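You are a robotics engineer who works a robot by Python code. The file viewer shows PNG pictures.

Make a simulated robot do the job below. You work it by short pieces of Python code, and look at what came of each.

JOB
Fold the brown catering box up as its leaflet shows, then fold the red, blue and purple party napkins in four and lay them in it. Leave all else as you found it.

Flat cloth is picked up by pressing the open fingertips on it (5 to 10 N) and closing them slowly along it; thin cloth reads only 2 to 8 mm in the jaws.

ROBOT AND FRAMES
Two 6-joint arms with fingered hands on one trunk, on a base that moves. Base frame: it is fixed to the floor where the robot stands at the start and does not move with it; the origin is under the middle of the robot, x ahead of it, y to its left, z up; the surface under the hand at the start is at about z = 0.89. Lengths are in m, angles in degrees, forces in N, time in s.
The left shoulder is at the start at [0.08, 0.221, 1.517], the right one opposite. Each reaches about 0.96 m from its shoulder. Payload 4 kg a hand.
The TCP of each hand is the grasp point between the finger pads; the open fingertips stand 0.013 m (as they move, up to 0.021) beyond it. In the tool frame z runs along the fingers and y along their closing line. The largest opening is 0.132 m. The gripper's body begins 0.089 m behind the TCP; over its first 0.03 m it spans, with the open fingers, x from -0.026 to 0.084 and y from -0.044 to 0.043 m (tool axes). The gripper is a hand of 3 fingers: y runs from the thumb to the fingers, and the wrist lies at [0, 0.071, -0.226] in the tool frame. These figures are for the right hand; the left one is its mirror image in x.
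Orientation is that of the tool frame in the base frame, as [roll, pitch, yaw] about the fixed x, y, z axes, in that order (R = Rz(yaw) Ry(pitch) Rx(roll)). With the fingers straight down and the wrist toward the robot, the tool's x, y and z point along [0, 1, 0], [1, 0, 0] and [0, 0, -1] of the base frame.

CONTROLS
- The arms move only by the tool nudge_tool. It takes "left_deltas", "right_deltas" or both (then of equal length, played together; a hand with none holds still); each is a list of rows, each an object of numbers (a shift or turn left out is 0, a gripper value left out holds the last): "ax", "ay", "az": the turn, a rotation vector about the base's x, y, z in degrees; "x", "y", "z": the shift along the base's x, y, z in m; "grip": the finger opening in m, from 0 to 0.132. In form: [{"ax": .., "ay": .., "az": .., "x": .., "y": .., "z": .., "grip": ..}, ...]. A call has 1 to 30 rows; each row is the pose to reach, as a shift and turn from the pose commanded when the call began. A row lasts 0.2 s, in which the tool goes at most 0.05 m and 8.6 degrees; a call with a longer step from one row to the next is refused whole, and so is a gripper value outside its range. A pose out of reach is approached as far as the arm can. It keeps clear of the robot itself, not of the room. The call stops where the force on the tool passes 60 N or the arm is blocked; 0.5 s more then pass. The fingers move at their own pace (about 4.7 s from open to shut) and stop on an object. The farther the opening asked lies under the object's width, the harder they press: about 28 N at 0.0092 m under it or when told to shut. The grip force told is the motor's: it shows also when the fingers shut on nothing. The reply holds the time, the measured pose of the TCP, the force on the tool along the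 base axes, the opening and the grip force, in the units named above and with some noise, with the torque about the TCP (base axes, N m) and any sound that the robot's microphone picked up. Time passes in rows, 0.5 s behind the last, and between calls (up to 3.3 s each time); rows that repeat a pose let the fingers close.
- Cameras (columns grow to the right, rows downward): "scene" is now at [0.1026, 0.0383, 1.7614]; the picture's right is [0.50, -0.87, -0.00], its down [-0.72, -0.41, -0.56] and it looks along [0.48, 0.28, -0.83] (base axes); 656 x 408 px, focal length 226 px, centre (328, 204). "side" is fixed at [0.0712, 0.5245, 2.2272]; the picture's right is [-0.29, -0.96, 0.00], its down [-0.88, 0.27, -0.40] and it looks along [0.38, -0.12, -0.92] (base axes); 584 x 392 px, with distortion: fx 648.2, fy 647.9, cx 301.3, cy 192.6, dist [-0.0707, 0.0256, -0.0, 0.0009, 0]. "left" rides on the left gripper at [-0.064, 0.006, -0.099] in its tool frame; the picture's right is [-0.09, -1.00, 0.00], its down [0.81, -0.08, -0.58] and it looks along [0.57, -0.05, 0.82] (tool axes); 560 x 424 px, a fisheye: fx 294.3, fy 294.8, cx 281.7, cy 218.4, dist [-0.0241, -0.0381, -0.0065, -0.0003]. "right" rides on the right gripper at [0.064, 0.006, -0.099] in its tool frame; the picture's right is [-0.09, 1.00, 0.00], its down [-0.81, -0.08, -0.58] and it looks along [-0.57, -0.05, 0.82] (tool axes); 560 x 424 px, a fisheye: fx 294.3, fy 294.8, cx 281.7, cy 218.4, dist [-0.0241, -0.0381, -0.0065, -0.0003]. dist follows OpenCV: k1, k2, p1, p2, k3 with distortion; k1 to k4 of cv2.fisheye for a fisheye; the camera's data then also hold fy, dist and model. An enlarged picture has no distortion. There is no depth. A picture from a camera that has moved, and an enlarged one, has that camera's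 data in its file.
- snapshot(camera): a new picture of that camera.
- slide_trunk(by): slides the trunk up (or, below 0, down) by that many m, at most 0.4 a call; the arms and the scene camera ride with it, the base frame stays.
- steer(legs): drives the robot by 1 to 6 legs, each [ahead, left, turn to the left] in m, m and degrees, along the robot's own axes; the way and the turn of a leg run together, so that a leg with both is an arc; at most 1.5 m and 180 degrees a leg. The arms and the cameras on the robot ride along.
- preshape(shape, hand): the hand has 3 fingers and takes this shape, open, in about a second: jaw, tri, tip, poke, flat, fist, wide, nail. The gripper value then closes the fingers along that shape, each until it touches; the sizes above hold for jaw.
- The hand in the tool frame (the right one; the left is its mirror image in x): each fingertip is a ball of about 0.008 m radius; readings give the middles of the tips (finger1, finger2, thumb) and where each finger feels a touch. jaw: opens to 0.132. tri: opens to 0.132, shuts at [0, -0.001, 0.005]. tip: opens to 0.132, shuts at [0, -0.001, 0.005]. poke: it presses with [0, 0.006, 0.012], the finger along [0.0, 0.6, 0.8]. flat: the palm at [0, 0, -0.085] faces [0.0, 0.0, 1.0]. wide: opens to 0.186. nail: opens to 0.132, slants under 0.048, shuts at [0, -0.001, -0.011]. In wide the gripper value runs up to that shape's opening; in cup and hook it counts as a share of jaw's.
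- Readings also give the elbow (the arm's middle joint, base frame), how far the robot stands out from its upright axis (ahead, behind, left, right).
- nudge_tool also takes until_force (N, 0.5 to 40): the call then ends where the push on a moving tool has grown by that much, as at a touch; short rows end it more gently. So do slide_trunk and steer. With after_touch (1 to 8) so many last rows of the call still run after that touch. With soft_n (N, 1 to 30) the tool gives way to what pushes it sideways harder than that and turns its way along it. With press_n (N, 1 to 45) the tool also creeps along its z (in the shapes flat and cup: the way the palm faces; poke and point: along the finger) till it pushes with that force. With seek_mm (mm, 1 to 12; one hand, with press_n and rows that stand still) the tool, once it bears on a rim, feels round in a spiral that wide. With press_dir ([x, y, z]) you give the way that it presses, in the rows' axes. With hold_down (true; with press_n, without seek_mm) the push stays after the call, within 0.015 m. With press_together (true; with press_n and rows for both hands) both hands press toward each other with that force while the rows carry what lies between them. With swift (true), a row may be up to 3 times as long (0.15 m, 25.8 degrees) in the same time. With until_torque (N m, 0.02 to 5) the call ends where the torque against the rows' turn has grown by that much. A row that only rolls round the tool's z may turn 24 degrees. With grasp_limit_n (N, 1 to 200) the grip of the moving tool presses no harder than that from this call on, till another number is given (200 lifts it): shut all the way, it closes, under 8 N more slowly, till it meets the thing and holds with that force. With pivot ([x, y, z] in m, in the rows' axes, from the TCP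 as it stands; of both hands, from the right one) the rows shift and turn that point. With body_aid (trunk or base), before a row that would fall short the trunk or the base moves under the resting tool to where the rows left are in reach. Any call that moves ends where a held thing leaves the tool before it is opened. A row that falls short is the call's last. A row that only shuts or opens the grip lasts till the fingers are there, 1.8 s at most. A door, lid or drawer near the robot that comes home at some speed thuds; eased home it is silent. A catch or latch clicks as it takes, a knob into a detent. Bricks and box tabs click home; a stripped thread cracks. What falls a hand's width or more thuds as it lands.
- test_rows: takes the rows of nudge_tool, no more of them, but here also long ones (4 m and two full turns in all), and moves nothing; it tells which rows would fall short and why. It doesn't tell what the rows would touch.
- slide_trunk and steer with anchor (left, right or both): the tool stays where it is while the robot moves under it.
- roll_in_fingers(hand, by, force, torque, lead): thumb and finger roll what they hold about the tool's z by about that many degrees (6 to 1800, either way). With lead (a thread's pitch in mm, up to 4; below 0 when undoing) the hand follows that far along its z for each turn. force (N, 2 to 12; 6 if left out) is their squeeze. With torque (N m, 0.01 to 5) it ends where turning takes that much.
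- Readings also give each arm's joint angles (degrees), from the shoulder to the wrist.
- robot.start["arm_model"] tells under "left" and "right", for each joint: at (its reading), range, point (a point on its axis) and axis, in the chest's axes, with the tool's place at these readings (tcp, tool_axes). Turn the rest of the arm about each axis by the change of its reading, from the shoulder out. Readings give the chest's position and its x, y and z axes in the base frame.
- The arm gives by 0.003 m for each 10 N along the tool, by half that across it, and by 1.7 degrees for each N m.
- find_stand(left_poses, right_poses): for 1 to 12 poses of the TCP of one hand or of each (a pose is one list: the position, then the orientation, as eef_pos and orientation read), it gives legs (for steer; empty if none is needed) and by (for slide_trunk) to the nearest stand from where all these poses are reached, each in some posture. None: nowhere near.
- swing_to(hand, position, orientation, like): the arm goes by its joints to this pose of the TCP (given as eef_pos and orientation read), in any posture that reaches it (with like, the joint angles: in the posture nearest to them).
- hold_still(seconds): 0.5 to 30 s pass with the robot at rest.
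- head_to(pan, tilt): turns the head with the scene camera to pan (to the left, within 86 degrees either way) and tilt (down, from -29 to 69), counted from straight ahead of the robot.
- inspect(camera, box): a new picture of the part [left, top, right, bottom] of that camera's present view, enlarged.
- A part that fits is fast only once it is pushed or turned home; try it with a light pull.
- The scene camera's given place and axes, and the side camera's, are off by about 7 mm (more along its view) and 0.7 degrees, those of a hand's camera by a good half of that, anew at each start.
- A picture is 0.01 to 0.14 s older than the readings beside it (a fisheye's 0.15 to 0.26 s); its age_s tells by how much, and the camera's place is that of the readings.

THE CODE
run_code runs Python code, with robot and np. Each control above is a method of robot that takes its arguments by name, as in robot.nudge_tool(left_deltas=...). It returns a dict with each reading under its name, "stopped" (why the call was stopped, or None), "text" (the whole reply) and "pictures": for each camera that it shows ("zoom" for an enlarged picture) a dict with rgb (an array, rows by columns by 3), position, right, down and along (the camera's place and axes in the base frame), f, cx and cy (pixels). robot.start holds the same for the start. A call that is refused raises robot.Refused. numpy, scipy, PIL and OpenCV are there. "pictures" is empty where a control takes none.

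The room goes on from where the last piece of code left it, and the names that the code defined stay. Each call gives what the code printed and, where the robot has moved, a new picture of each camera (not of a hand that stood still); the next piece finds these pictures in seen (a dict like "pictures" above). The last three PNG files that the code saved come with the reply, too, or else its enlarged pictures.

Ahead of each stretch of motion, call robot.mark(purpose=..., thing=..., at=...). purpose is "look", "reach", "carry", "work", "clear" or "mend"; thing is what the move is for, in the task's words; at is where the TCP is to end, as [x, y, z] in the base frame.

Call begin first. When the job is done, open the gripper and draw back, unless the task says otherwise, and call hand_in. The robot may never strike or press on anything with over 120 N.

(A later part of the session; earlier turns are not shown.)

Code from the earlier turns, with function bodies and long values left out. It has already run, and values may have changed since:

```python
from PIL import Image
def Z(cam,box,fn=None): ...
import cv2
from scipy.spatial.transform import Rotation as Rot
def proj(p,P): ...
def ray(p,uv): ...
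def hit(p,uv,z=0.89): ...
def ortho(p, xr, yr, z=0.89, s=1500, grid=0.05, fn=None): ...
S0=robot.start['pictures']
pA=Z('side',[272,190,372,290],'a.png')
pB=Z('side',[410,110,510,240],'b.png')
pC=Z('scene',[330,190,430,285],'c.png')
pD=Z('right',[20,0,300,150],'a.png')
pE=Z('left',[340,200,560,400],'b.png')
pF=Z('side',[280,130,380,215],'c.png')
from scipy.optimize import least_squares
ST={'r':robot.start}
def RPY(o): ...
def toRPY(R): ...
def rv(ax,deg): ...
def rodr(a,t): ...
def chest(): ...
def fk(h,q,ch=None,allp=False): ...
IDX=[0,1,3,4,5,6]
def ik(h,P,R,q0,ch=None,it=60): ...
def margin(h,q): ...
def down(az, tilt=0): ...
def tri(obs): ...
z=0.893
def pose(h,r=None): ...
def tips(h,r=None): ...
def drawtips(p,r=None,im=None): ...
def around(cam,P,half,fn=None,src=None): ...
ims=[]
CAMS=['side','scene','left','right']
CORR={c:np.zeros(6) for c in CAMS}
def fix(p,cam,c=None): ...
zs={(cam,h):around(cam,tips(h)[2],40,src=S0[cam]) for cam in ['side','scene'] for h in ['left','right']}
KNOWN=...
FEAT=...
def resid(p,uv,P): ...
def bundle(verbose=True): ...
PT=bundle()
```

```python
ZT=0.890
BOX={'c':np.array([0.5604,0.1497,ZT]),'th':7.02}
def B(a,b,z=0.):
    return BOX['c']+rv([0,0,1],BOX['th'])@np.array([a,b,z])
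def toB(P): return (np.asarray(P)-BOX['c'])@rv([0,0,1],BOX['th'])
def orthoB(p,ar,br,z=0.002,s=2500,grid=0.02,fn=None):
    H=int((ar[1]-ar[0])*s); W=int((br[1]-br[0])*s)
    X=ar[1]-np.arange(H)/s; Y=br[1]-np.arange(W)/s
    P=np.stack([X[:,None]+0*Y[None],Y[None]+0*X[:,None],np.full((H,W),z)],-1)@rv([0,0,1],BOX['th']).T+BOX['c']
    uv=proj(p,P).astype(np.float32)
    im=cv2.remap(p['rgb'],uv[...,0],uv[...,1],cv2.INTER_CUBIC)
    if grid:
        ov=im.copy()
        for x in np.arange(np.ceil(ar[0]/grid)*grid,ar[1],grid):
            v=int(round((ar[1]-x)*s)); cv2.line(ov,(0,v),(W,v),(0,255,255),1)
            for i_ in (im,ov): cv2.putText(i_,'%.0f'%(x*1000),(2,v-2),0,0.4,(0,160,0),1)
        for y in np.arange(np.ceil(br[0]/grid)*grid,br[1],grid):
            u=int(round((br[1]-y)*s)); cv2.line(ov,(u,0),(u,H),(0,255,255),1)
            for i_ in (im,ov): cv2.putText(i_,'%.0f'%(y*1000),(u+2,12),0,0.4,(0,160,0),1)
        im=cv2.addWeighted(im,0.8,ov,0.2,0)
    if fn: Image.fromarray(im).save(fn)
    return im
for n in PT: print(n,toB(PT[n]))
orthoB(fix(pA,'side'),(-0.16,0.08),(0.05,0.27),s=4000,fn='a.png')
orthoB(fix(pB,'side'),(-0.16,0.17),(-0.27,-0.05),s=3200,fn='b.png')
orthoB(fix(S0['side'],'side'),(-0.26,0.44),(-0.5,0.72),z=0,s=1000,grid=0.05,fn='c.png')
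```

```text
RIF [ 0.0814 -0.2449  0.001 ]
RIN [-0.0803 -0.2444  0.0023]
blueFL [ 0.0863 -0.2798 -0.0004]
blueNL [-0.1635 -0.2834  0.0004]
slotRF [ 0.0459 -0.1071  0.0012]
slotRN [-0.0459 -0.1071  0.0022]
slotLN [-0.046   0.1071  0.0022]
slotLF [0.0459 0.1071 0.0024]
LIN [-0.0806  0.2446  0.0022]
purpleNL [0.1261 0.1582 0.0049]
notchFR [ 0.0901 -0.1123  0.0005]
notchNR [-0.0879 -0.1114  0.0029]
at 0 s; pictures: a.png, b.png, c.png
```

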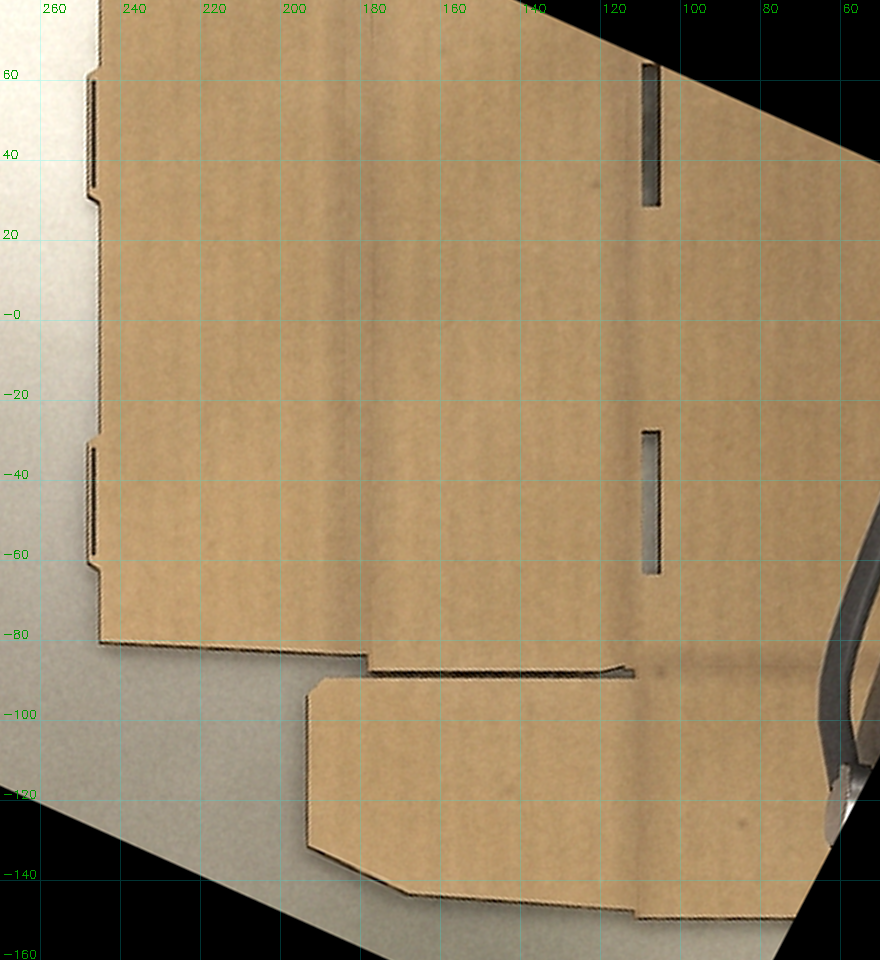

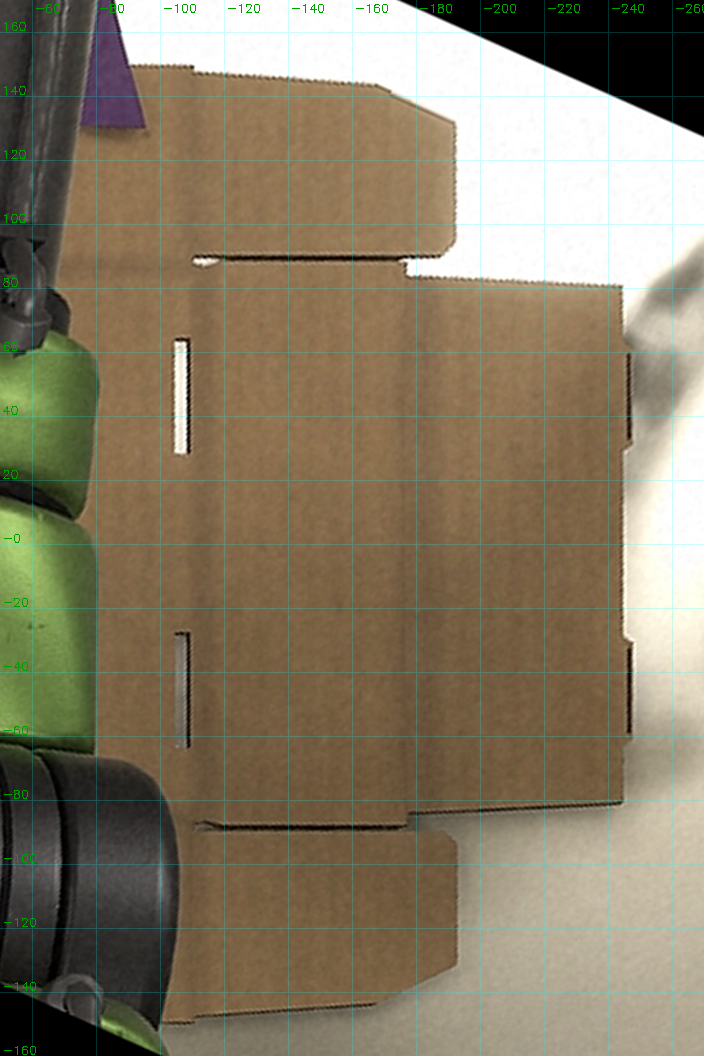

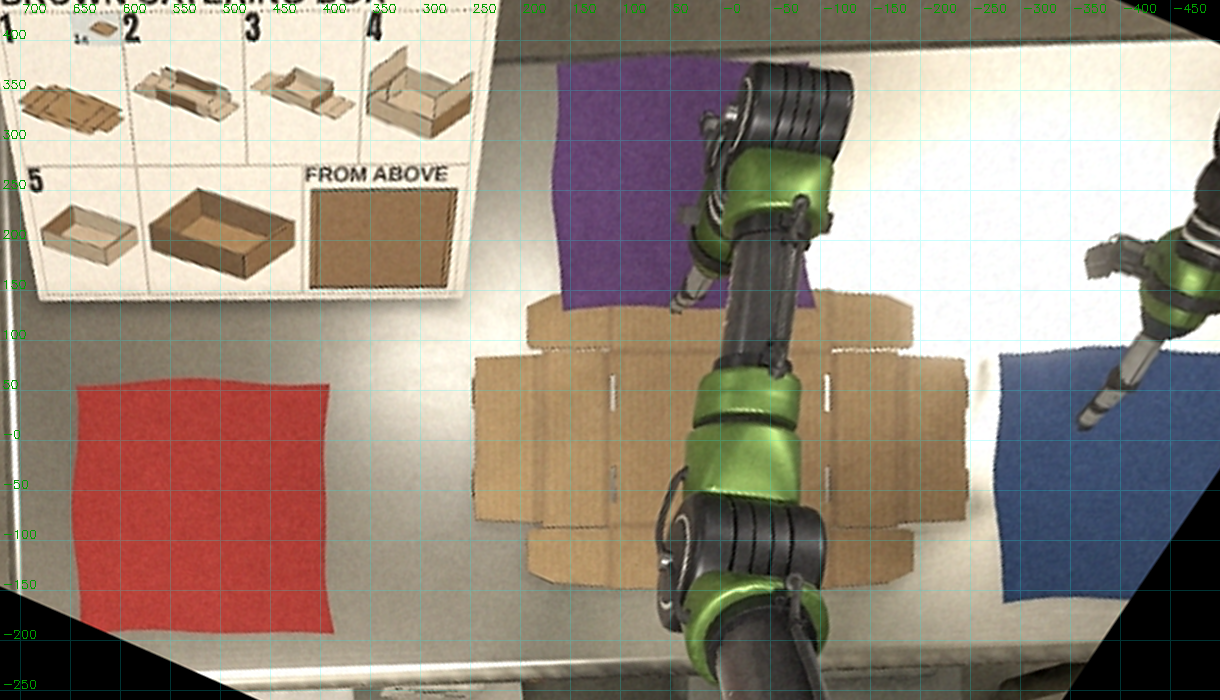

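```python
def ikbest(h,P,R,ch=None):
    best=None
    for j7 in (-140,-70,0,70,140):
        q,e=ik(h,P,R,[10,40,0,50,0,-80,j7],ch,80)
        sc=(e>1e-3, e if e>1e-3 else -margin(h,q))
        if best is None or sc<best[0]: best=(sc,q,e)
    return best[1],best[2]
c0,C0=chest()
tests=[('right',B(-0.17,-0.08,0.006),7,-8),('right',B(-0.06,-0.08,0.05),7,-8),('right',B(0.09,-0.08,0.006),7,6),('right',B(0.09,-0.08,0.006),-23,6),('right',B(0.09,-0.08,0.006),187,-6),('right',B(-0.02,-0.08,0.06),7,-10),
 ('right',B(-0.04,-0.23,0.006),-83,6),('right',B(-0.04,-0.08,0.1),-83,0),('right',B(-0.04,-0.08,0.02),-83,-15),('left',B(0,0.07,0.01),97,15),('left',B(-0.04,0.23,0.006),97,6),('left',B(-0.04,0.08,0.1),97,0),('left',B(-0.04,0.08,0.02),97,-15)]
for dz in (0.0,-0.04,-0.08,-0.12):
    print(dz)
    for h,P,az,t in tests:
        q,e=ikbest(h,P,down(az,t),(c0+[0,0,dz],C0)); print('  ',h,P.round(2),az,t,'ok' if e<1e-3 else 'NO %.3f'%e,q[IDX].round(0))
```

```text
0.0
   right [0.4  0.05 0.9 ] 7 -8 NO 0.027 [ -37.   11.   81.   18. -115.   35.]
   right [0.51 0.06 0.94] 7 -8 NO 0.036 [ -32.   28.   64.   15. -115.   29.]
   right [0.66 0.08 0.9 ] 7 6 NO 0.114 [ -25.   57.   10.   12. -106.   16.]
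   right [0.66 0.08 0.9 ] -23 6 NO 0.099 [-22.  60.   2.  27. -95.  37.]
   right [0.66 0.08 0.9 ] 187 -6 NO 0.002 [ -29.   52.   12.  -22.  -34. -143.]
   right [0.55 0.07 0.95] 7 -10 NO 0.013 [ -30.   33.   56.   13. -115.   26.]
   right [ 0.55 -0.08  0.9 ] -83 6 ok [ -5.  16.  71.  46. -89.  87.]
   right [0.53 0.07 0.99] -83 0 ok [-25.  20.  82.  38. -88. 112.]
   right [0.53 0.07 0.91] -83 -15 ok [-31.  24.  65.  23. -79. 112.]
   left [0.55 0.22 0.9 ] 97 15 ok [ 15.  15.  70.  54. -94.  81.]
   left [0.49 0.37 0.9 ] 97 6 ok [  31.   14.   74.   43. -106.   71.]
   left [0.51 0.22 0.99] 97 0 ok [  10.    8.   99.   42. -105.   99.]
   left [0.51 0.22 0.91] 97 -15 ok [  2.   7.  88.  25. -93.  97.]
-0.04
   right [0.4  0.05 0.9 ] 7 -8 NO 0.072 [ -37.   11.   88.   19. -115.   38.]
   right [0.51 0.06 0.94] 7 -8 NO 0.084 [ -31.   28.   72.   16. -115.   31.]
   right [0.66 0.08 0.9 ] 7 6 NO 0.091 [ -25.   52.   25.   13. -115.   19.]
   right [0.66 0.08 0.9 ] -23 6 NO 0.074 [ -22.   49.   30.   30. -108.   46.]
   right [0.66 0.08 0.9 ] 187 -6 ok [ -29.   42.   38.  -16.  -49. -151.]
   right [0.55 0.07 0.95] 7 -10 NO 0.062 [ -30.   33.   64.   14. -115.   28.]
   right [ 0.55 -0.08  0.9 ] -83 6 ok [ -5.  16.  78.  46. -94.  92.]
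   right [0.53 0.07 0.99] -83 0 ok [-25.  21.  88.  38. -93. 116.]
   right [0.53 0.07 0.91] -83 -15 ok [-31.  24.  72.  23. -85. 115.]
   left [0.55 0.22 0.9 ] 97 15 ok [ 15.  14.  78.  55. -98.  87.]
   left [0.49 0.37 0.9 ] 97 6 ok [  31.   14.   81.   44. -111.   76.]
   left [0.51 0.22 0.99] 97 0 ok [  10.   10.  104.   43. -110.  104.]
   left [0.51 0.22 0.91] 97 -15 ok [  2.   8.  95.  25. -99. 100.]
-0.08
   right [0.4  0.05 0.9 ] 7 -8 NO 0.120 [ -37.   12.   95.   21. -115.   41.]
   right [0.51 0.06 0.94] 7 -8 NO 0.132 [ -31.   28.   78.   18. -115.   34.]
   right [0.66 0.08 0.9 ] 7 6 NO 0.070 [ -25.   51.   31.   14. -115.   21.]
   right [0.66 0.08 0.9 ] -23 6 NO 0.060 [ -22.   52.   29.   31. -111.   47.]
   right [0.66 0.08 0.9 ] 187 -6 ok [ -29.   40.   49.  -14.  -58. -154.]
   right [0.55 0.07 0.95] 7 -10 NO 0.109 [ -30.   33.   71.   15. -115.   30.]
   right [ 0.55 -0.08  0.9 ] -83 6 ok [ -5.  16.  85.  47. -99.  97.]
   right [0.53 0.07 0.99] -83 0 ok [-25.  23.  92.  38. -98. 119.]
   right [0.53 0.07 0.91] -83 -15 ok [-31.  24.  78.  23. -91. 117.]
   left [0.55 0.22 0.9 ] 97 15 ok [  15.   14.   85.   56. -102.   93.]
   left [0.49 0.37 0.9 ] 97 6 NO 0.003 [  31.   14.   87.   46. -115.   81.]
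   left [0.51 0.22 0.99] 97 0 ok [  10.   12.  108.   45. -114.  108.]
   left [0.51 0.22 0.91] 97 -15 ok [   2.    9.  100.   26. -105.  103.]
-0.12
   right [0.4  0.05 0.9 ] 7 -8 NO 0.170 [ -36.   13.  101.   24. -115.   45.]
   right [0.51 0.06 0.94] 7 -8 NO 0.181 [ -31.   30.   84.   20. -115.   37.]
   right [0.66 0.08 0.9 ] 7 6 NO 0.061 [ -25.   58.   24.   14. -115.   20.]
   right [0.66 0.08 0.9 ] -23 6 NO 0.050 [ -22.   58.   23.   31. -112.   47.]
   right [0.66 0.08 0.9 ] 187 -6 ok [ -29.   39.   57.  -13.  -65. -156.]
   right [0.55 0.07 0.95] 7 -10 NO 0.156 [ -30.   35.   77.   17. -115.   33.]
   right [ 0.55 -0.08  0.9 ] -83 6 ok [  -5.   17.   90.   48. -103.  101.]
   right [0.53 0.07 0.99] -83 0 ok [ -25.   25.   96.   39. -103.  123.]
   right [0.53 0.07 0.91] -83 -15 ok [-31.  25.  84.  23. -97. 120.]
   left [0.55 0.22 0.9 ] 97 15 ok [  15.   15.   91.   57. -105.   98.]
   left [0.49 0.37 0.9 ] 97 6 NO 0.031 [  32.   15.   93.   49. -115.   86.]
   left [0.51 0.22 0.99] 97 0 NO 0.024 [  10.   15.  112.   47. -115.  114.]
   left [0.51 0.22 0.91] 97 -15 ok [   2.   10.  105.   27. -111.  106.]
at 0 s; pictures: none, as the robot has not moved
```

```python
def ori(az,tilt=0,side=0):
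    # side: lean about the tool's y
    return down(az,tilt)@rv([0,1,0],side)
def mkrows(P0,R0,poses):
    rows=[]
    for P,R,g in poses:
        w=np.degrees(Rot.from_matrix(R@R0.T).as_rotvec()); d=P-P0
        r=dict(x=float(d[0]),y=float(d[1]),z=float(d[2]),ax=float(w[0]),ay=float(w[1]),az=float(w[2]))
        if g is not None: r['grip']=float(g)
        rows.append(r)
    return rows
def ease(t): return t*t*(3-2*t)*0.6+0.4*t
def show(r,hs=('left','right')):
    print('t',r.get('clock'),'stopped:',r['stopped'])
    for h in hs:
        P,R=pose(h,r)
        print(' ',h,'P',P,'B',(1000*toB(P)).round(1),'rpy',r[h+'_orientation'],'F',r[h+'_ft_force'],'M',r[h+'_moment'],'open',r[h+'_opening'],'gf',r[h+'_grasp_force'])
    known=set(robot.start.keys())
    for k in r:
        if k not in known: print('  *',k,r[k])
def chk(h,poses,q=None,verbose=True):
    q=np.array(ST['r'][h+'_joint angles'],float) if q is None else q; bad=[]; mm=999; Q=[]
    for i,(P,R,g) in enumerate(poses):
        q,e=ik(h,P,R,q); Q.append(q.copy()); mm=min(mm,margin(h,q))
        if e>1e-3: bad.append((i,round(e,3)))
    if verbose: print(h,'bad',bad,'min margin',round(mm,1),'end',q[IDX].round(0))
    return np.array(Q)
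for P,az,t in [(B(-0.17,0.07,0.006),150,6),(B(-0.17,0.07,0.006),160,6),(B(-0.17,0.09,0.006),165,6),(B(-0.06,0.09,0.05),160,6),(B(0.09,0.09,0.006),160,-6),(B(0.09,0.09,0.006),170,-6),(B(0.0,0.09,0.05),160,-6)]:
    q,e=ik('left',P,down(az,t),[0,20,0,60,20,-60,140]); print(P,az,t,round(e,4),q[IDX].round(0))
for P,az,t in [(B(0,-0.07,0.01),-83,12),(B(0,-0.07,0.01),-83,0),(B(-0.04,-0.07,0.01),-83,12)]:
    q,e=ik('right',P,down(az,t),[0,20,0,60,30,-70,100]); print(P,az,t,round(e,4),q[IDX].round(0))
```

```text
[0.3831 0.1984 0.896 ] 150 6 0.0 [  6. -24. 113.  32. -53. 132.]
[0.3831 0.1984 0.896 ] 160 6 0.0 [  3. -25. 113.  22. -47. 148.]
[0.3807 0.2182 0.896 ] 165 6 0.0 [  6. -26. 114.  21. -46. 150.]
[0.4899 0.2317 0.94  ] 160 6 0.0 [  8.  -9. 108.  23. -59. 148.]
[0.6387 0.25   0.896 ] 160 -6 0.0 [  5.  22.  65.  16. -57. 150.]
[0.6387 0.25   0.896 ] 170 -6 0.0 [  4.  22.  65.  10. -54. 162.]
[0.5494 0.239  0.94  ] 160 -6 0.0001 [  5.   7.  93.  14. -69. 154.]
[0.569  0.0802 0.9   ] -83 12 0.0 [-20.  27.  53.  53. -74.  90.]
[0.569  0.0802 0.9   ] -83 0 0.0 [-25.  29.  54.  40. -73.  99.]
[0.5293 0.0753 0.9   ] -83 12 0.0 [-21.  19.  65.  52. -75.  95.]
at 0 s; pictures: none, as the robot has not moved
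```

```python
def upd(r):
    ST['r']=r; return r
def seg(a,b,n,e=True):
    # a,b: (P,az,tilt,side,grip)
    out=[]
    for i in range(1,n+1):
        t=ease(i/n) if e else i/n
        out.append((a[0]+(b[0]-a[0])*t,ori(*[a[k]+(b[k]-a[k])*t for k in (1,2,3)]),b[4]))
    return out
PL,RL=pose('left'); PR,RR=pose('right')
n=26; L=[]
for i in range(1,n+1):
    t=ease(i/n); L.append((PL+(B(-0.172,0.085,0.045)-PL)*t+np.array([0,0,0.02*np.sin(np.pi*t)]),ori(166*t,-28.5+34.5*t**2.2),0.04))
Rr=[]
for i in range(1,n+1):
    t=ease(i/n); Rr.append((PR+(B(0,-0.06,0.035)-PR)*t+np.array([0,0,0.015*np.sin(np.pi*t)]),ori(-83*t**0.8,10*t**2),0.016))
chk('left',L); chk('right',Rr)
rl,rr=mkrows(PL,RL,L),mkrows(PR,RR,Rr)
print(robot.test_rows(left_deltas=rl,right_deltas=rr)['text'])
```

```text
left bad [] min margin 4.3 end [  4. -27. 121.  17. -51. 156.]
right bad [(0, np.float64(0.001)), (3, np.float64(0.061)), (4, np.float64(0.838)), (5, np.float64(0.825)), (6, np.float64(0.815)), (7, np.float64(0.793)), (8, np.float64(0.742)), (9, np.float64(0.752)), (10, np.float64(0.706)), (11, np.float64(0.724)), (12, np.float64(0.699)), (13, np.float64(0.696)), (14, np.float64(0.645)), (15, np.float64(0.633)), (16, np.float64(0.614)), (17, np.float64(0.622)), (18, np.float64(0.617)), (19, np.float64(0.601)), (20, np.float64(0.592)), (21, np.float64(0.592)), (22, np.float64(0.588)), (23, np.float64(0.567)), (24, np.float64(0.545)), (25, np.float64(0.539))] min margin 0.0 end [ -21.   50.   25.   53.  -68. -172.]
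right hand would fall short: row 3, 4, 5, 6, 7, 8, 9 (row 3: joint 5 at its end (1 is at the shoulder); short by 0.008 m and 3.0 degrees; another posture of the arm reaches the last pose; with body_aid the robot looks for a place from which the rows are in reach)
left fingertips at the last pose, as now bent (base frame): [[0.31, 0.242, 0.924], [0.304, 0.219, 0.924], [0.451, 0.195, 0.94]]
right fingertips at the last pose, as now bent (base frame): [[0.585, 0.02, 0.909], [0.561, 0.017, 0.909], [0.555, 0.164, 0.936]]
at 0 s; pictures: scene, side
```

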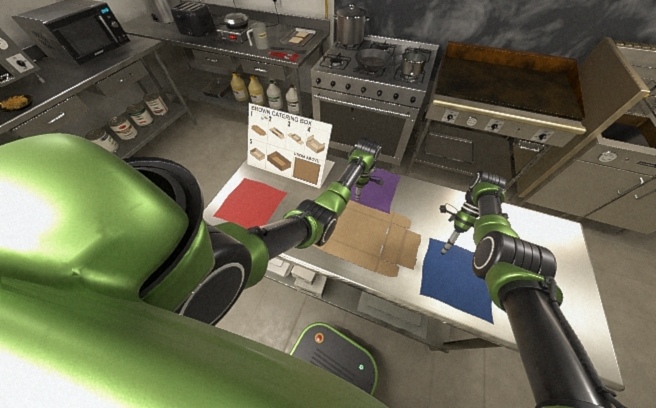

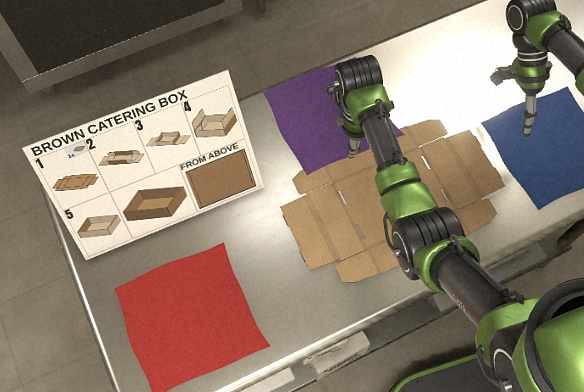

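```python
Rr=[]
for i in range(1,n+1):
    t=ease(i/n); Rr.append((PR+(B(0,-0.06,0.035)-PR)*t+np.array([0,0,0.01*np.sin(np.pi*t)]),ori(-83*t,10*t**2-14*np.sin(np.pi*t**0.7)*(1-t)),0.016))
chk('right',Rr)
rr=mkrows(PR,RR,Rr)
tx=robot.test_rows(left_deltas=rl,right_deltas=rr)['text']; print(tx)
if 'short' not in tx:
    robot.mark(purpose='reach',thing='brown catering box',at=list(map(float,L[-1][0])))
    r=upd(robot.preshape(shape='nail',hand='left'))
    r=upd(robot.nudge_tool(left_deltas=rl,right_deltas=rr)); print(r['text'])
```

```text
right bad [(0, np.float64(0.018)), (1, np.float64(0.029)), (2, np.float64(0.033)), (3, np.float64(0.033)), (4, np.float64(0.031)), (5, np.float64(0.026)), (6, np.float64(0.02)), (7, np.float64(0.013)), (8, np.float64(0.005))] min margin 0.0 end [-22.  27.  59.  50. -76.  96.]
right hand would fall short: row 1, 2, 3, 4, 5, 6, 7, 8, 9, 10, 11, 12, 13 (row 1: joint 5 at its end (1 is at the shoulder); short by 0.004 m and 3.0 degrees; another posture of the arm reaches the last pose; with body_aid the robot looks for a place from which the rows are in reach)
left fingertips at the last pose, as now bent (base frame): [[0.31, 0.242, 0.924], [0.304, 0.219, 0.924], [0.451, 0.195, 0.94]]
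right fingertips at the last pose, as now bent (base frame): [[0.585, 0.02, 0.909], [0.561, 0.017, 0.909], [0.555, 0.164, 0.936]]
at 0 s; pictures: scene, side
```

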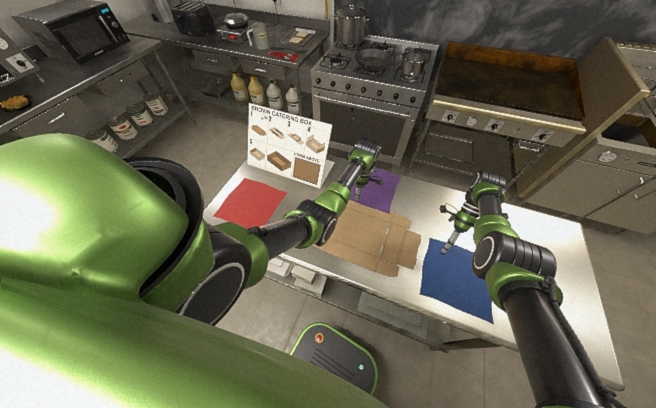

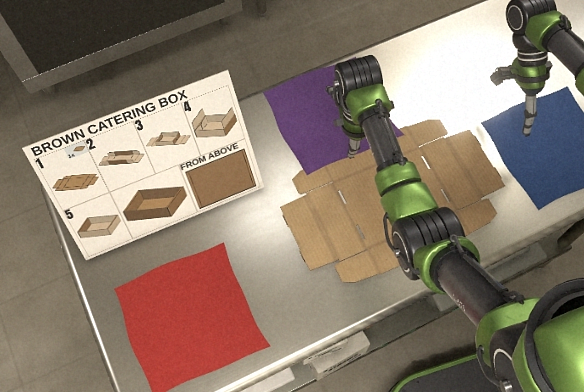

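```python
Rr=[]
for i in range(1,n+1):
    t=ease(i/n); ta=1-(1-t)**2.0; tp=t**1.3
    Rr.append((PR+(B(0,-0.06,0.035)-PR)*tp,ori(-83*ta,10*t),0.016))
chk('right',Rr)
rr=mkrows(PR,RR,Rr)
tx=robot.test_rows(left_deltas=rl,right_deltas=rr)['text']; print(tx)
if 'short' not in tx:
    robot.mark(purpose='reach',thing='brown catering box',at=list(map(float,L[-1][0])))
    r=upd(robot.preshape(shape='nail',hand='left'))
    r=upd(robot.nudge_tool(left_deltas=rl,right_deltas=rr)); print(r['text'])
```

```text
right bad [(0, np.float64(0.002)), (1, np.float64(0.002)), (2, np.float64(0.002)), (5, np.float64(0.021)), (6, np.float64(0.813)), (7, np.float64(0.759)), (8, np.float64(0.718)), (9, np.float64(0.695)), (10, np.float64(0.665)), (11, np.float64(0.693)), (12, np.float64(0.659)), (13, np.float64(0.64)), (14, np.float64(0.606)), (15, np.float64(0.598)), (16, np.float64(0.586)), (17, np.float64(0.572)), (18, np.float64(0.597)), (19, np.float64(0.586)), (20, np.float64(0.582)), (21, np.float64(0.593)), (22, np.float64(0.567)), (23, np.float64(0.568)), (24, np.float64(0.577)), (25, np.float64(0.55))] min margin 0.0 end [ -21.   53.   20.   54.  -66. -172.]
every row is in reach
left fingertips at the last pose, as now bent (base frame): [[0.31, 0.242, 0.924], [0.304, 0.219, 0.924], [0.451, 0.195, 0.94]]
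right fingertips at the last pose, as now bent (base frame): [[0.585, 0.02, 0.909], [0.561, 0.017, 0.909], [0.555, 0.164, 0.936]]
clock: 7.5
left_eef_pos: [0.378, 0.213, 0.936]
left_orientation: [-174.0, 0.1, -104.0]
left_ft_force: [0.4, -1.4, 2.6]
left_moment: [0.21, 0.26, 0.04]
left_opening: 0.0403
left_grasp_force: 0.1
left_shape: nail
left_fingertips: [[-0.0117, 0.0284, -0.0109], [0.012, 0.0276, -0.01], [0.0007, -0.029, -0.0119]]
left_joint angles: [3.9, -27.3, 0.0, 121.6, 16.5, -50.8, 156.7]
left_elbow: [-0.058, 0.211, 1.166]
right_eef_pos: [0.564, 0.0898, 0.9272]
right_orientation: [-170.3, 0.2, 7.2]
right_ft_force: [0.1, -0.3, -0.1]
right_moment: [0.03, 0.0, 0.01]
right_opening: 0.0168
right_grasp_force: 0.1
right_shape: jaw
right_fingertips: [[0.0118, 0.0163, 0.005], [-0.0119, 0.0161, 0.0046], [-0.0002, -0.0171, 0.0042]]
right_joint angles: [-22.3, 25.7, 0.0, 61.2, 49.2, -76.5, 97.5]
right_elbow: [0.262, -0.146, 1.195]
left joints allow a turn about the tool's z of: [100.0, 0.0]
right joints allow a turn about the tool's z of: [60.0, -80.0]
trunk travel left (down, up): [-0.769, 0.071]
robot x, y, heading: [0.0033, 0.0012, 0.2]
stands out: [0.66, 0.29, 0.31, 0.31]
chest position: [0.0025, 0.0009, 1.5167]
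chest axes: [[1.0, 0.0, -0.0017], [0.0, 1.0, -0.0006], [0.0017, 0.0006, 1.0]]
head pan, tilt: [30.0, 55.7]
at 8 s; pictures: scene, right, left, side
```

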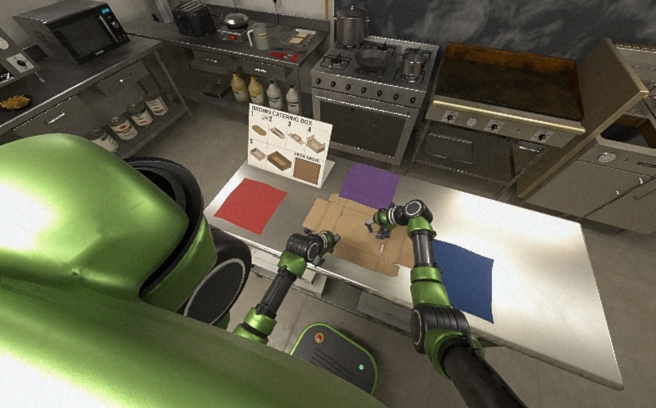

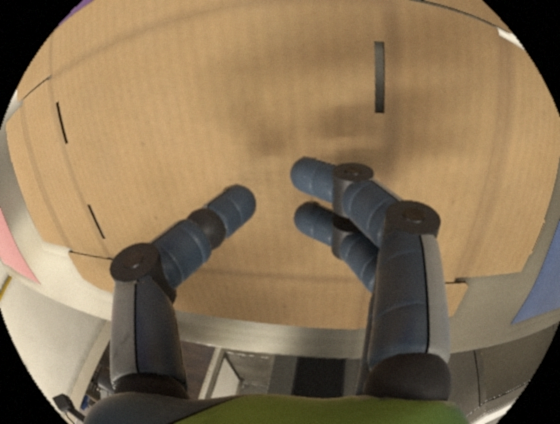

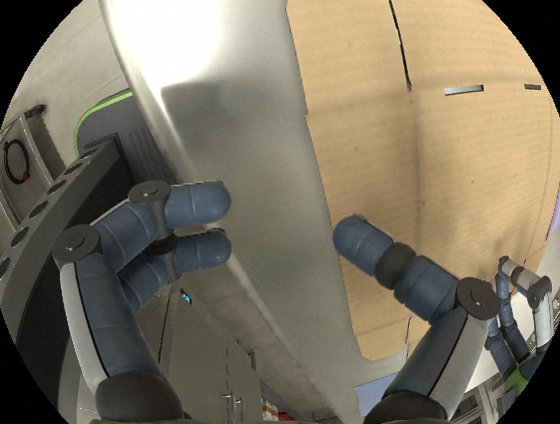

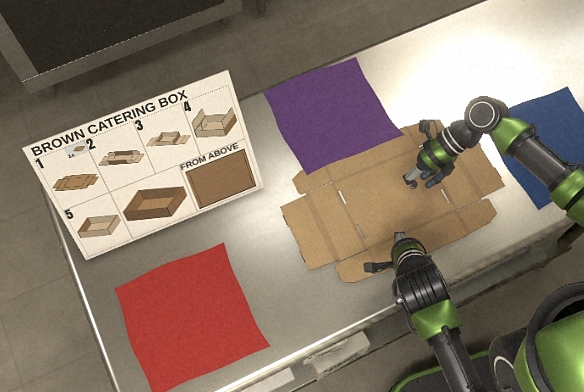

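```python
p1=Z('left',[100,130,280,310],'a.png')
p2=Z('left',[300,160,480,340],'b.png')
p3=around('scene',tips('left').mean(0),32,'c.png')
print(tips('left'),toB(tips('left')))
```

```text
[[0.3523 0.2314 0.9439]
 [0.3474 0.2082 0.943 ]
 [0.4046 0.2056 0.9509]] [[-0.1965  0.1066  0.0539]
 [-0.2042  0.0841  0.053 ]
 [-0.1478  0.0745  0.0609]]
at 8 s; pictures: a.png, b.png, c.png
```

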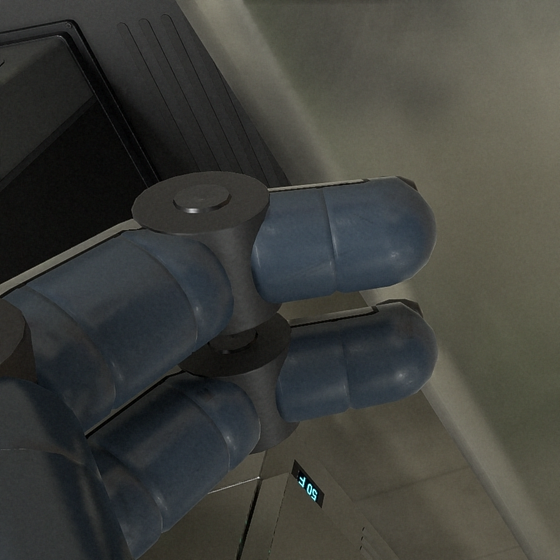

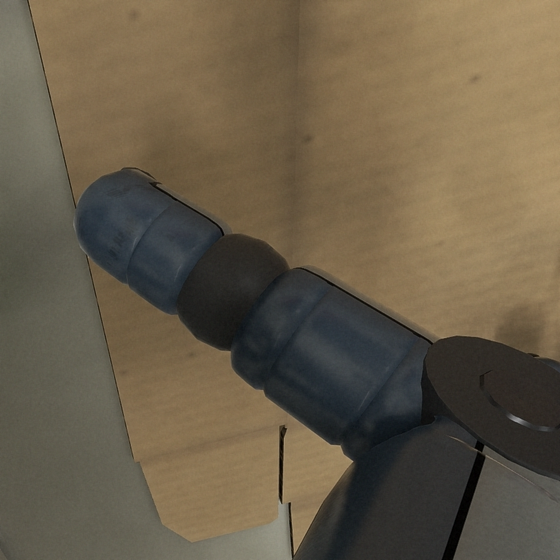

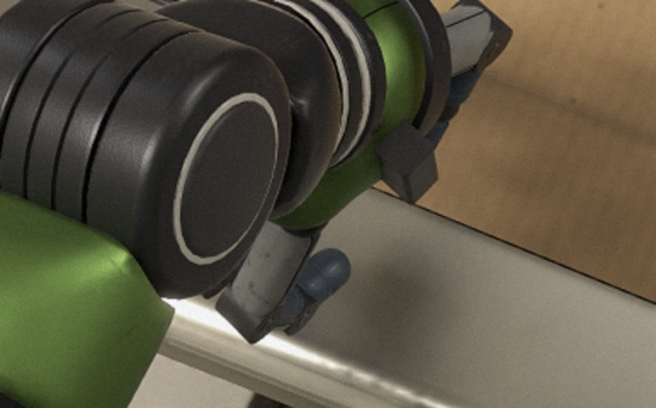

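```python
def V(a,b,z=0.): return rv([0,0,1],BOX['th'])@np.array([a,b,z])
def lin(d,n,g=None):
    rows=[]
    for i in range(1,n+1):
        r=dict(x=float(d[0]*i/n),y=float(d[1]*i/n),z=float(d[2]*i/n))
        if g is not None: r['grip']=g
        rows.append(r)
    return rows
def mark(p,t,at): robot.mark(purpose=p,thing=t,at=[float(v) for v in at])
mark('reach','brown catering box',B(0,-0.06,0.017))
r=upd(robot.nudge_tool(right_deltas=lin([0,0,-0.026],7),until_force=3)); show(r,['right']); print(toB(tips('right')))
if r['stopped']:
    mark('work','brown catering box',B(-0.04,-0.06,0.016))
    r=upd(robot.nudge_tool(right_deltas=lin(V(-0.04,0),8),press_n=6,press_dir=[0,0,-1],hold_down=True)); show(r,['right']); print(r['text'])
```

```text
t 9.4 stopped: stopped in row 7 (right hand): the force on the tool changed by as much as was asked; the commanded pose now lies on the row's line, as far along as the tool got
  right P [0.565  0.0904 0.9092] B [ -2.7 -59.4  19.2] rpy [-170.4, 0.2, 7.2] F [-0.1, 0.2, 1.1] M [-0.04, 0.02, 0.0] open 0.0165 gf 0.0
  * right_touch [[0.0141, 0.0138, 0.0141], [-0.0101, 0.0141, 0.0141], None]
  * right joints allow a turn about the tool's z of [60.0, -60.0]
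  * stopped in row 7 (right hand) the force on the tool changed by as much as was asked; the commanded pose now lies on the row's line, as far along as the tool got
[[ 0.0091 -0.0746  0.0115]
 [-0.0146 -0.0746  0.012 ]
 [-0.0029 -0.0419  0.0179]]
t 11.7 stopped: None
  right P [0.5264 0.085  0.9092] B [-41.7 -60.1  19.2] rpy [-169.9, -0.2, 7.2] F [4.1, 0.4, 8.2] M [-0.1, 0.05, 0.1] open 0.0165 gf 0.0
  * right_still pressing with 6
  * right_touch [[0.01, 0.0136, 0.0143], [-0.0136, 0.0152, 0.0139], None]
  * right joints allow a turn about the tool's z of [60.0, -280.0]
clock: 11.7
left_eef_pos: [0.3774, 0.2127, 0.9356]
left_orientation: [-174.0, 0.1, -104.0]
left_ft_force: [0.4, -1.2, 2.8]
left_moment: [0.17, 0.27, 0.01]
left_opening: 0.0403
left_grasp_force: 0.0
left_shape: nail
left_fingertips: [[-0.0117, 0.0284, -0.0109], [0.012, 0.0276, -0.01], [0.0007, -0.029, -0.0119]]
left_joint angles: [3.8, -27.3, 0.0, 121.5, 16.4, -50.7, 156.7]
left_elbow: [-0.058, 0.212, 1.166]
right_eef_pos: [0.5264, 0.085, 0.9092]
right_orientation: [-169.9, -0.2, 7.2]
right_ft_force: [4.1, 0.4, 8.2]
right_still pressing with: 6
right_moment: [-0.1, 0.05, 0.1]
right_opening: 0.0165
right_grasp_force: 0.0
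right_shape: jaw
right_fingertips: [[0.012, 0.0145, 0.0046], [-0.0119, 0.0161, 0.0046], [-0.0002, -0.0171, 0.0042]]
right_touch: [[0.01, 0.0136, 0.0143], [-0.0136, 0.0152, 0.0139], -]
right_joint angles: [-23.3, 19.1, 0.0, 68.0, 49.4, -75.6, 98.0]
right_elbow: [0.226, -0.158, 1.175]
right joints allow a turn about the tool's z of: [60.0, -280.0]
trunk travel left (down, up): [-0.769, 0.071]
robot x, y, heading: [0.0033, 0.0012, 0.2]
stands out: [0.62, 0.29, 0.31, 0.31]
chest position: [0.0018, 0.0008, 1.5168]
chest axes: [[1.0, 0.0, -0.0012], [0.0, 1.0, -0.0005], [0.0012, 0.0005, 1.0]]
head pan, tilt: [30.0, 55.7]
at 12 s; pictures: scene, right, side
```

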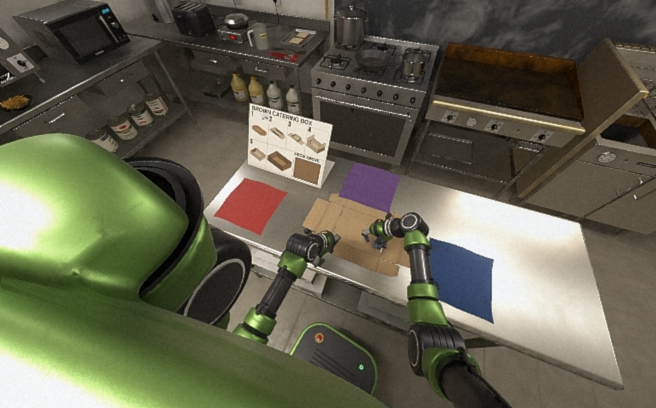

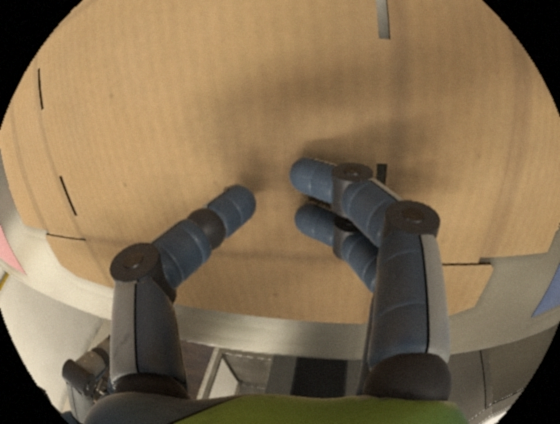

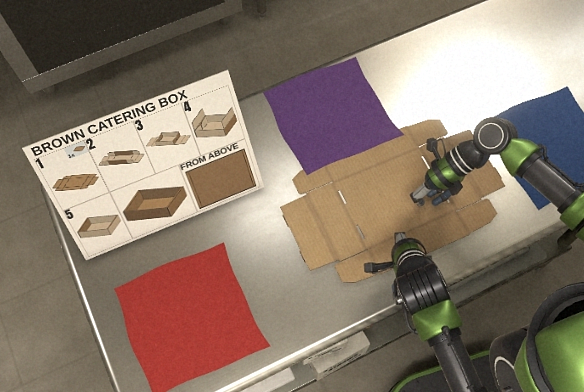

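```python
def intool(h,p,r,uv,x):
    P,R=pose(h,r); o,d=ray(fix(p,h),uv); o=R.T@(o-P); d=R.T@d
    return (1000*(o+d*(x-o[0])/d[0])).round(1)
pr=seen['right']; pl=robot.snapshot(camera='left')['pictures']['left']
for nm,h,p,rr_,sg,pts in [('open','right',S0['right'],robot.start,1,[(431,168),(450,177),(461,227),(128,213),(124,232),(106,272)]),
   ('jaw16','right',pr,ST['r'],1,[(307,173),(353,172),(412,215),(238,203),(205,228),(135,263)]),
   ('nail40','left',pl,ST['r'],-1,[(213,201),(149,190),(77,242),(352,236),(395,264),(477,295)])]:
    print(nm,[tuple(map(float,intool(h,p,rr_,uv,sg*x)[1:])) for uv,x in zip(pts,[0.012,0.021,0.022,0,0,0.010])])
ps=around('side',B(0,0,0),125,'a.png')
Z('right',[170,110,450,300],'b.png')
```

```text
open [(72.8, 4.3), (67.5, -21.3), (54.8, -51.9), (-76.3, 4.2), (-70.6, -12.2), (-56.4, -48.8)]
jaw16 [(16.4, 3.4), (31.7, -16.1), (42.7, -45.7), (-15.1, 3.2), (-27.0, -14.1), (-43.3, -44.9)]
nail40 [(25.0, -15.6), (44.0, -25.7), (54.8, -54.8), (-27.3, -14.1), (-41.1, -29.1), (-61.3, -54.2)]
at 12 s; pictures: a.png, b.png
```

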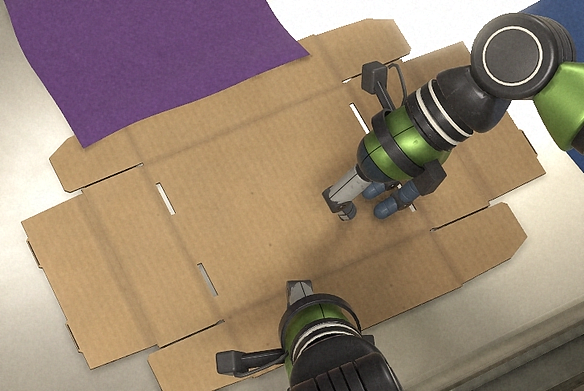

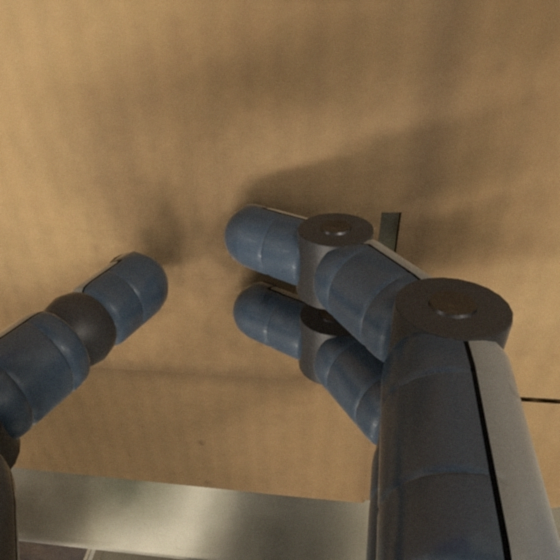

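```python
def go(h,poses,**kw):
    P,R=pose(h); 
    r=upd(robot.nudge_tool(**{h+'_deltas':mkrows(P,R,poses)},**kw)); return r
mark('mend','brown catering box',B(0,-0.095,0.015))
P,R=pose('right')
ps_=[(P+[0,0,0.008],R,None)]+seg((P+[0,0,0.008],-83,10,0,None),(B(0,-0.095,0.034),-83,0,0,None),4)
r=go('right',ps_)
r=upd(robot.preshape(shape='jaw',hand='right'))
r=upd(robot.nudge_tool(right_deltas=lin([0,0,-0.027],7),until_force=4)); show(r,['right']); print(toB(tips('right')))
if r['stopped']:
    mark('work','brown catering box',B(-0.04,-0.095,0.015))
    r=upd(robot.nudge_tool(right_deltas=lin(V(-0.04,0),8),press_n=6,press_dir=[0,0,-1],hold_down=True)); show(r,['right'])
ps=around('side',B(0,0,0),125,'a.png')
```

```text
t 16.1 stopped: stopped in row 7 (right hand): the force on the tool changed by as much as was asked; the commanded pose now lies on the row's line, as far along as the tool got
  right P [0.5704 0.0555 0.9047] B [ -1.6 -94.7  14.7] rpy [179.8, 0.2, 6.7] F [-0.8, -0.2, 1.9] M [0.06, 0.01, 0.02] open 0.1308 gf 0.0
  * right_touch [[0.0125, 0.0735, 0.0123], None, [0.0, -0.0751, 0.0121]]
  * right joints allow a turn about the tool's z of [60.0, -60.0]
  * stopped in row 7 (right hand) the force on the tool changed by as much as was asked; the commanded pose now lies on the row's line, as far along as the tool got
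[[ 0.01   -0.1693  0.0103]
 [-0.0139 -0.1685  0.0103]
 [-0.0009 -0.0192  0.0102]]
t 18.2 stopped: None
  right P [0.5317 0.0508 0.9042] B [-40.6 -94.7  14.2] rpy [179.7, -0.2, 6.6] F [2.8, 0.0, 5.4] M [0.02, 0.06, 0.0] open 0.1311 gf 0.0
  * right_still pressing with 6
  * right_touch [[0.0104, 0.074, 0.0121], [-0.0119, 0.0746, 0.0122], [0.0006, -0.0749, 0.0109]]
  * right joints allow a turn about the tool's z of [60.0, -280.0]
at 18 s; pictures: scene, right, side, a.png
```

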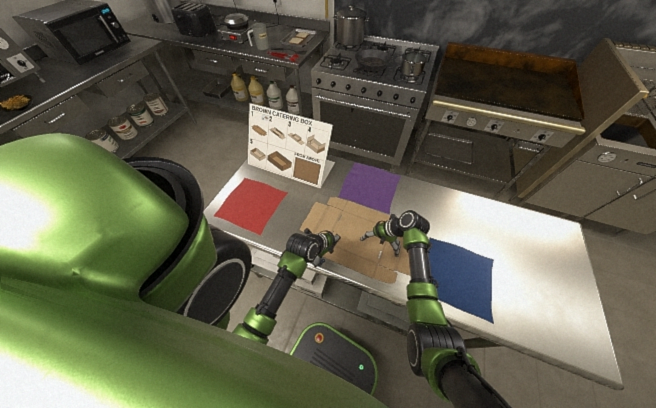

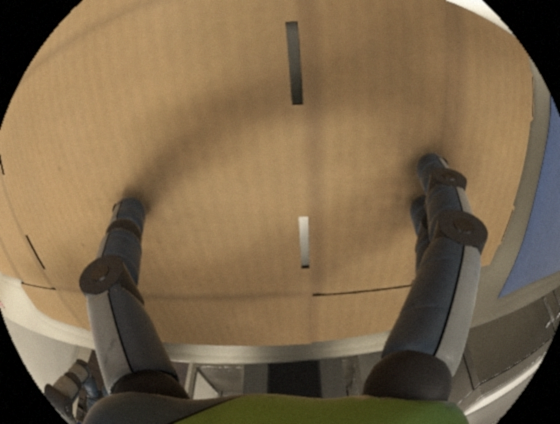

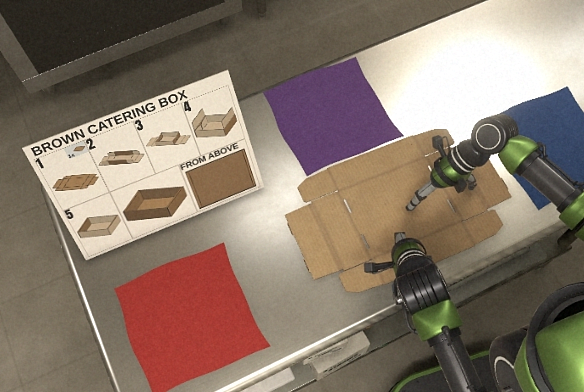

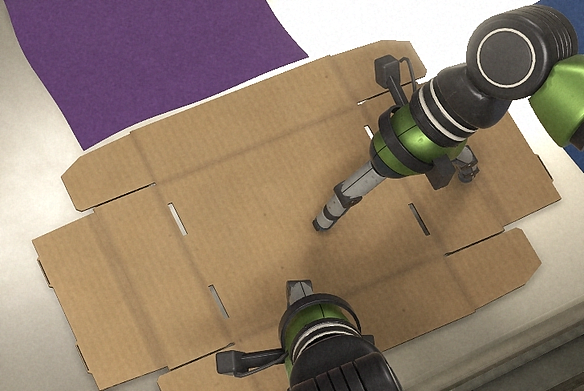

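```python
BOX0=dict(BOX)
def fitbox(obs,z=0.002):
    # obs: list of (picture, uv, (a,b[,z]))
    Wp=np.array([hit(p,uv,ZT+(m[2] if len(m)>2 else z))[:2] for p,uv,m in obs]); M=np.array([m[:2] for _,_,m in obs])
    wc,mc=Wp.mean(0),M.mean(0); A=M-mc; Bq=Wp-wc
    th=np.arctan2((A[:,0]*Bq[:,1]-A[:,1]*Bq[:,0]).sum(),(A*Bq).sum())
    R2=np.array([[np.cos(th),-np.sin(th)],[np.sin(th),np.cos(th)]]); c=wc-R2@mc
    print('box',c,np.degrees(th),'res mm',(1000*np.linalg.norm(M@R2.T+c-Wp,axis=1)).round(1))
    BOX['c']=np.r_[c,ZT]; BOX['th']=float(np.degrees(th))
f_=fix(ps,'side')
fitbox([(f_,(178,219),(0.046,0.107)),(f_,(219,301),(-0.046,0.107)),(f_,(421,219),(-0.046,-0.107)),(f_,(32,241),(0.081,0.2446)),(f_,(560,199),(-0.0805,-0.2446))])
pl=robot.snapshot(camera='left')['pictures']['left']
im=orthoB(fix(pl,'left'),(-0.22,-0.04),(-0.05,0.22),s=3500,fn='a.png')
print(toB(tips('left')),toB(tips('right')))
```

```text
box [0.5346 0.1458] 6.039490286890655 res mm [0.1 1.1 1.6 0.8 1.8]
[[-0.1729  0.1041  0.0536]
 [-0.1801  0.0815  0.0527]
 [-0.1236  0.0729  0.0606]] [[-0.0001 -0.1686  0.01  ]
 [-0.024  -0.1681  0.0098]
 [-0.0133 -0.0187  0.0096]]
at 18 s; pictures: a.png
```

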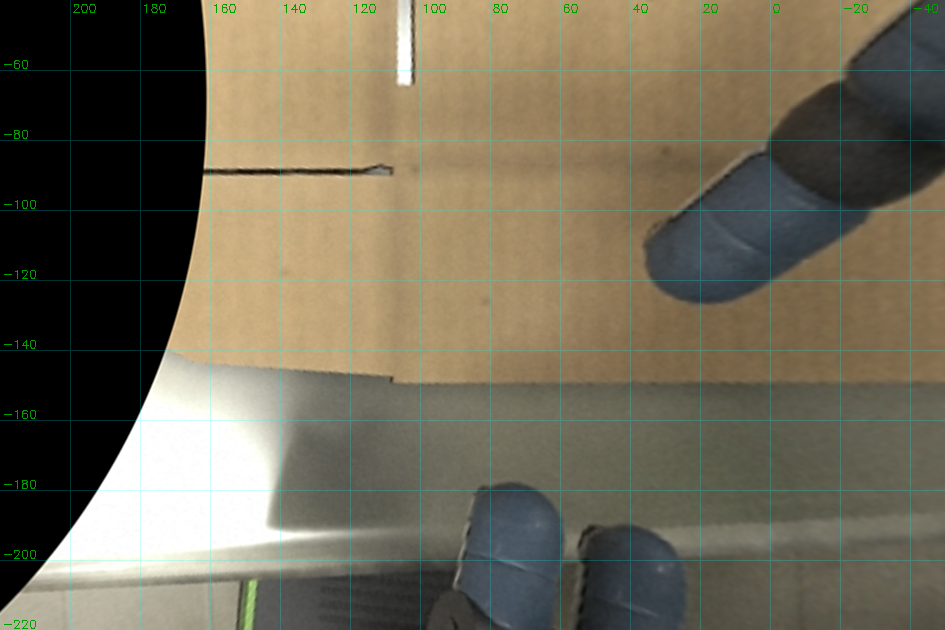

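```python
F1L=np.array([-0.012,0.028,-0.0105]); THL=np.array([0,-0.029,-0.0115])
def at(tip,Pw,R,g=None): return (Pw-R@tip,R,g)
Rn=ori(167,6,4)
mark('reach','brown catering box',B(-0.163,0.09,0.009)-Rn@F1L)
P,R=pose('left'); t0=P+R@F1L
r=go('left',[at(F1L,t0+(B(-0.163,0.09,0.018)-t0)*np.array([min(1,1.3*t),min(1,1.3*t),t]),ori(166+t,6,4*t)) for t in (0.25,0.55,0.82,1)])
show(r,['left'])
r=upd(robot.nudge_tool(left_deltas=lin([0,0,-0.014],7),until_force=3)); show(r,['left']); print(toB(tips('left')))
P,R=pose('left')
for t in r.get('left_touch',[]):
    if t is not None: print('touch',toB(P+R@np.array(t)))
Z('left',[100,110,330,320],'a.png')
```

```text
t 19.5 stopped: None
  left P [0.3884 0.1997 0.9016] B [-139.7   69.    11.6] rpy [-174.1, -3.9, -103.5] F [0.8, -0.9, 3.2] M [0.14, 0.32, 0.01] open 0.0403 gf 0.2
  * right_still pressing with 6
  * right_touch [[0.0108, 0.0733, 0.0117], [-0.0126, 0.074, 0.0121], [-0.0007, -0.075, 0.0119]]
  * left joints allow a turn about the tool's z of [110.0, 0.0]
t 21.8 stopped: stopped in row 7 (left hand): the force on the tool changed by as much as was asked; the commanded pose now lies on the row's line, as far along as the tool got
  left P [0.3881 0.1991 0.8904] B [-140.1   68.4    0.4] rpy [-174.1, -3.8, -103.6] F [0.4, -0.6, 4.9] M [0.22, 0.29, 0.01] open 0.0403 gf 0.1
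  * left_touch [[-0.0161, 0.0237, -0.0029], None, None]
  * right_still pressing with 6
  * right_touch [[0.0123, 0.0746, 0.0118], [-0.0131, 0.0742, 0.0116], [-0.0003, -0.0749, 0.0115]]
  * left joints allow a turn about the tool's z of [110.0, -10.0]
  * stopped in row 7 (left hand) the force on the tool changed by as much as was asked; the commanded pose now lies on the row's line, as far along as the tool got
[[-0.1636  0.0898  0.0075]
 [-0.1707  0.0671  0.0083]
 [-0.1139  0.0594  0.0152]]
touch [-0.1571  0.0916 -0.0002]
at 22 s; pictures: scene, left, side, a.png
```

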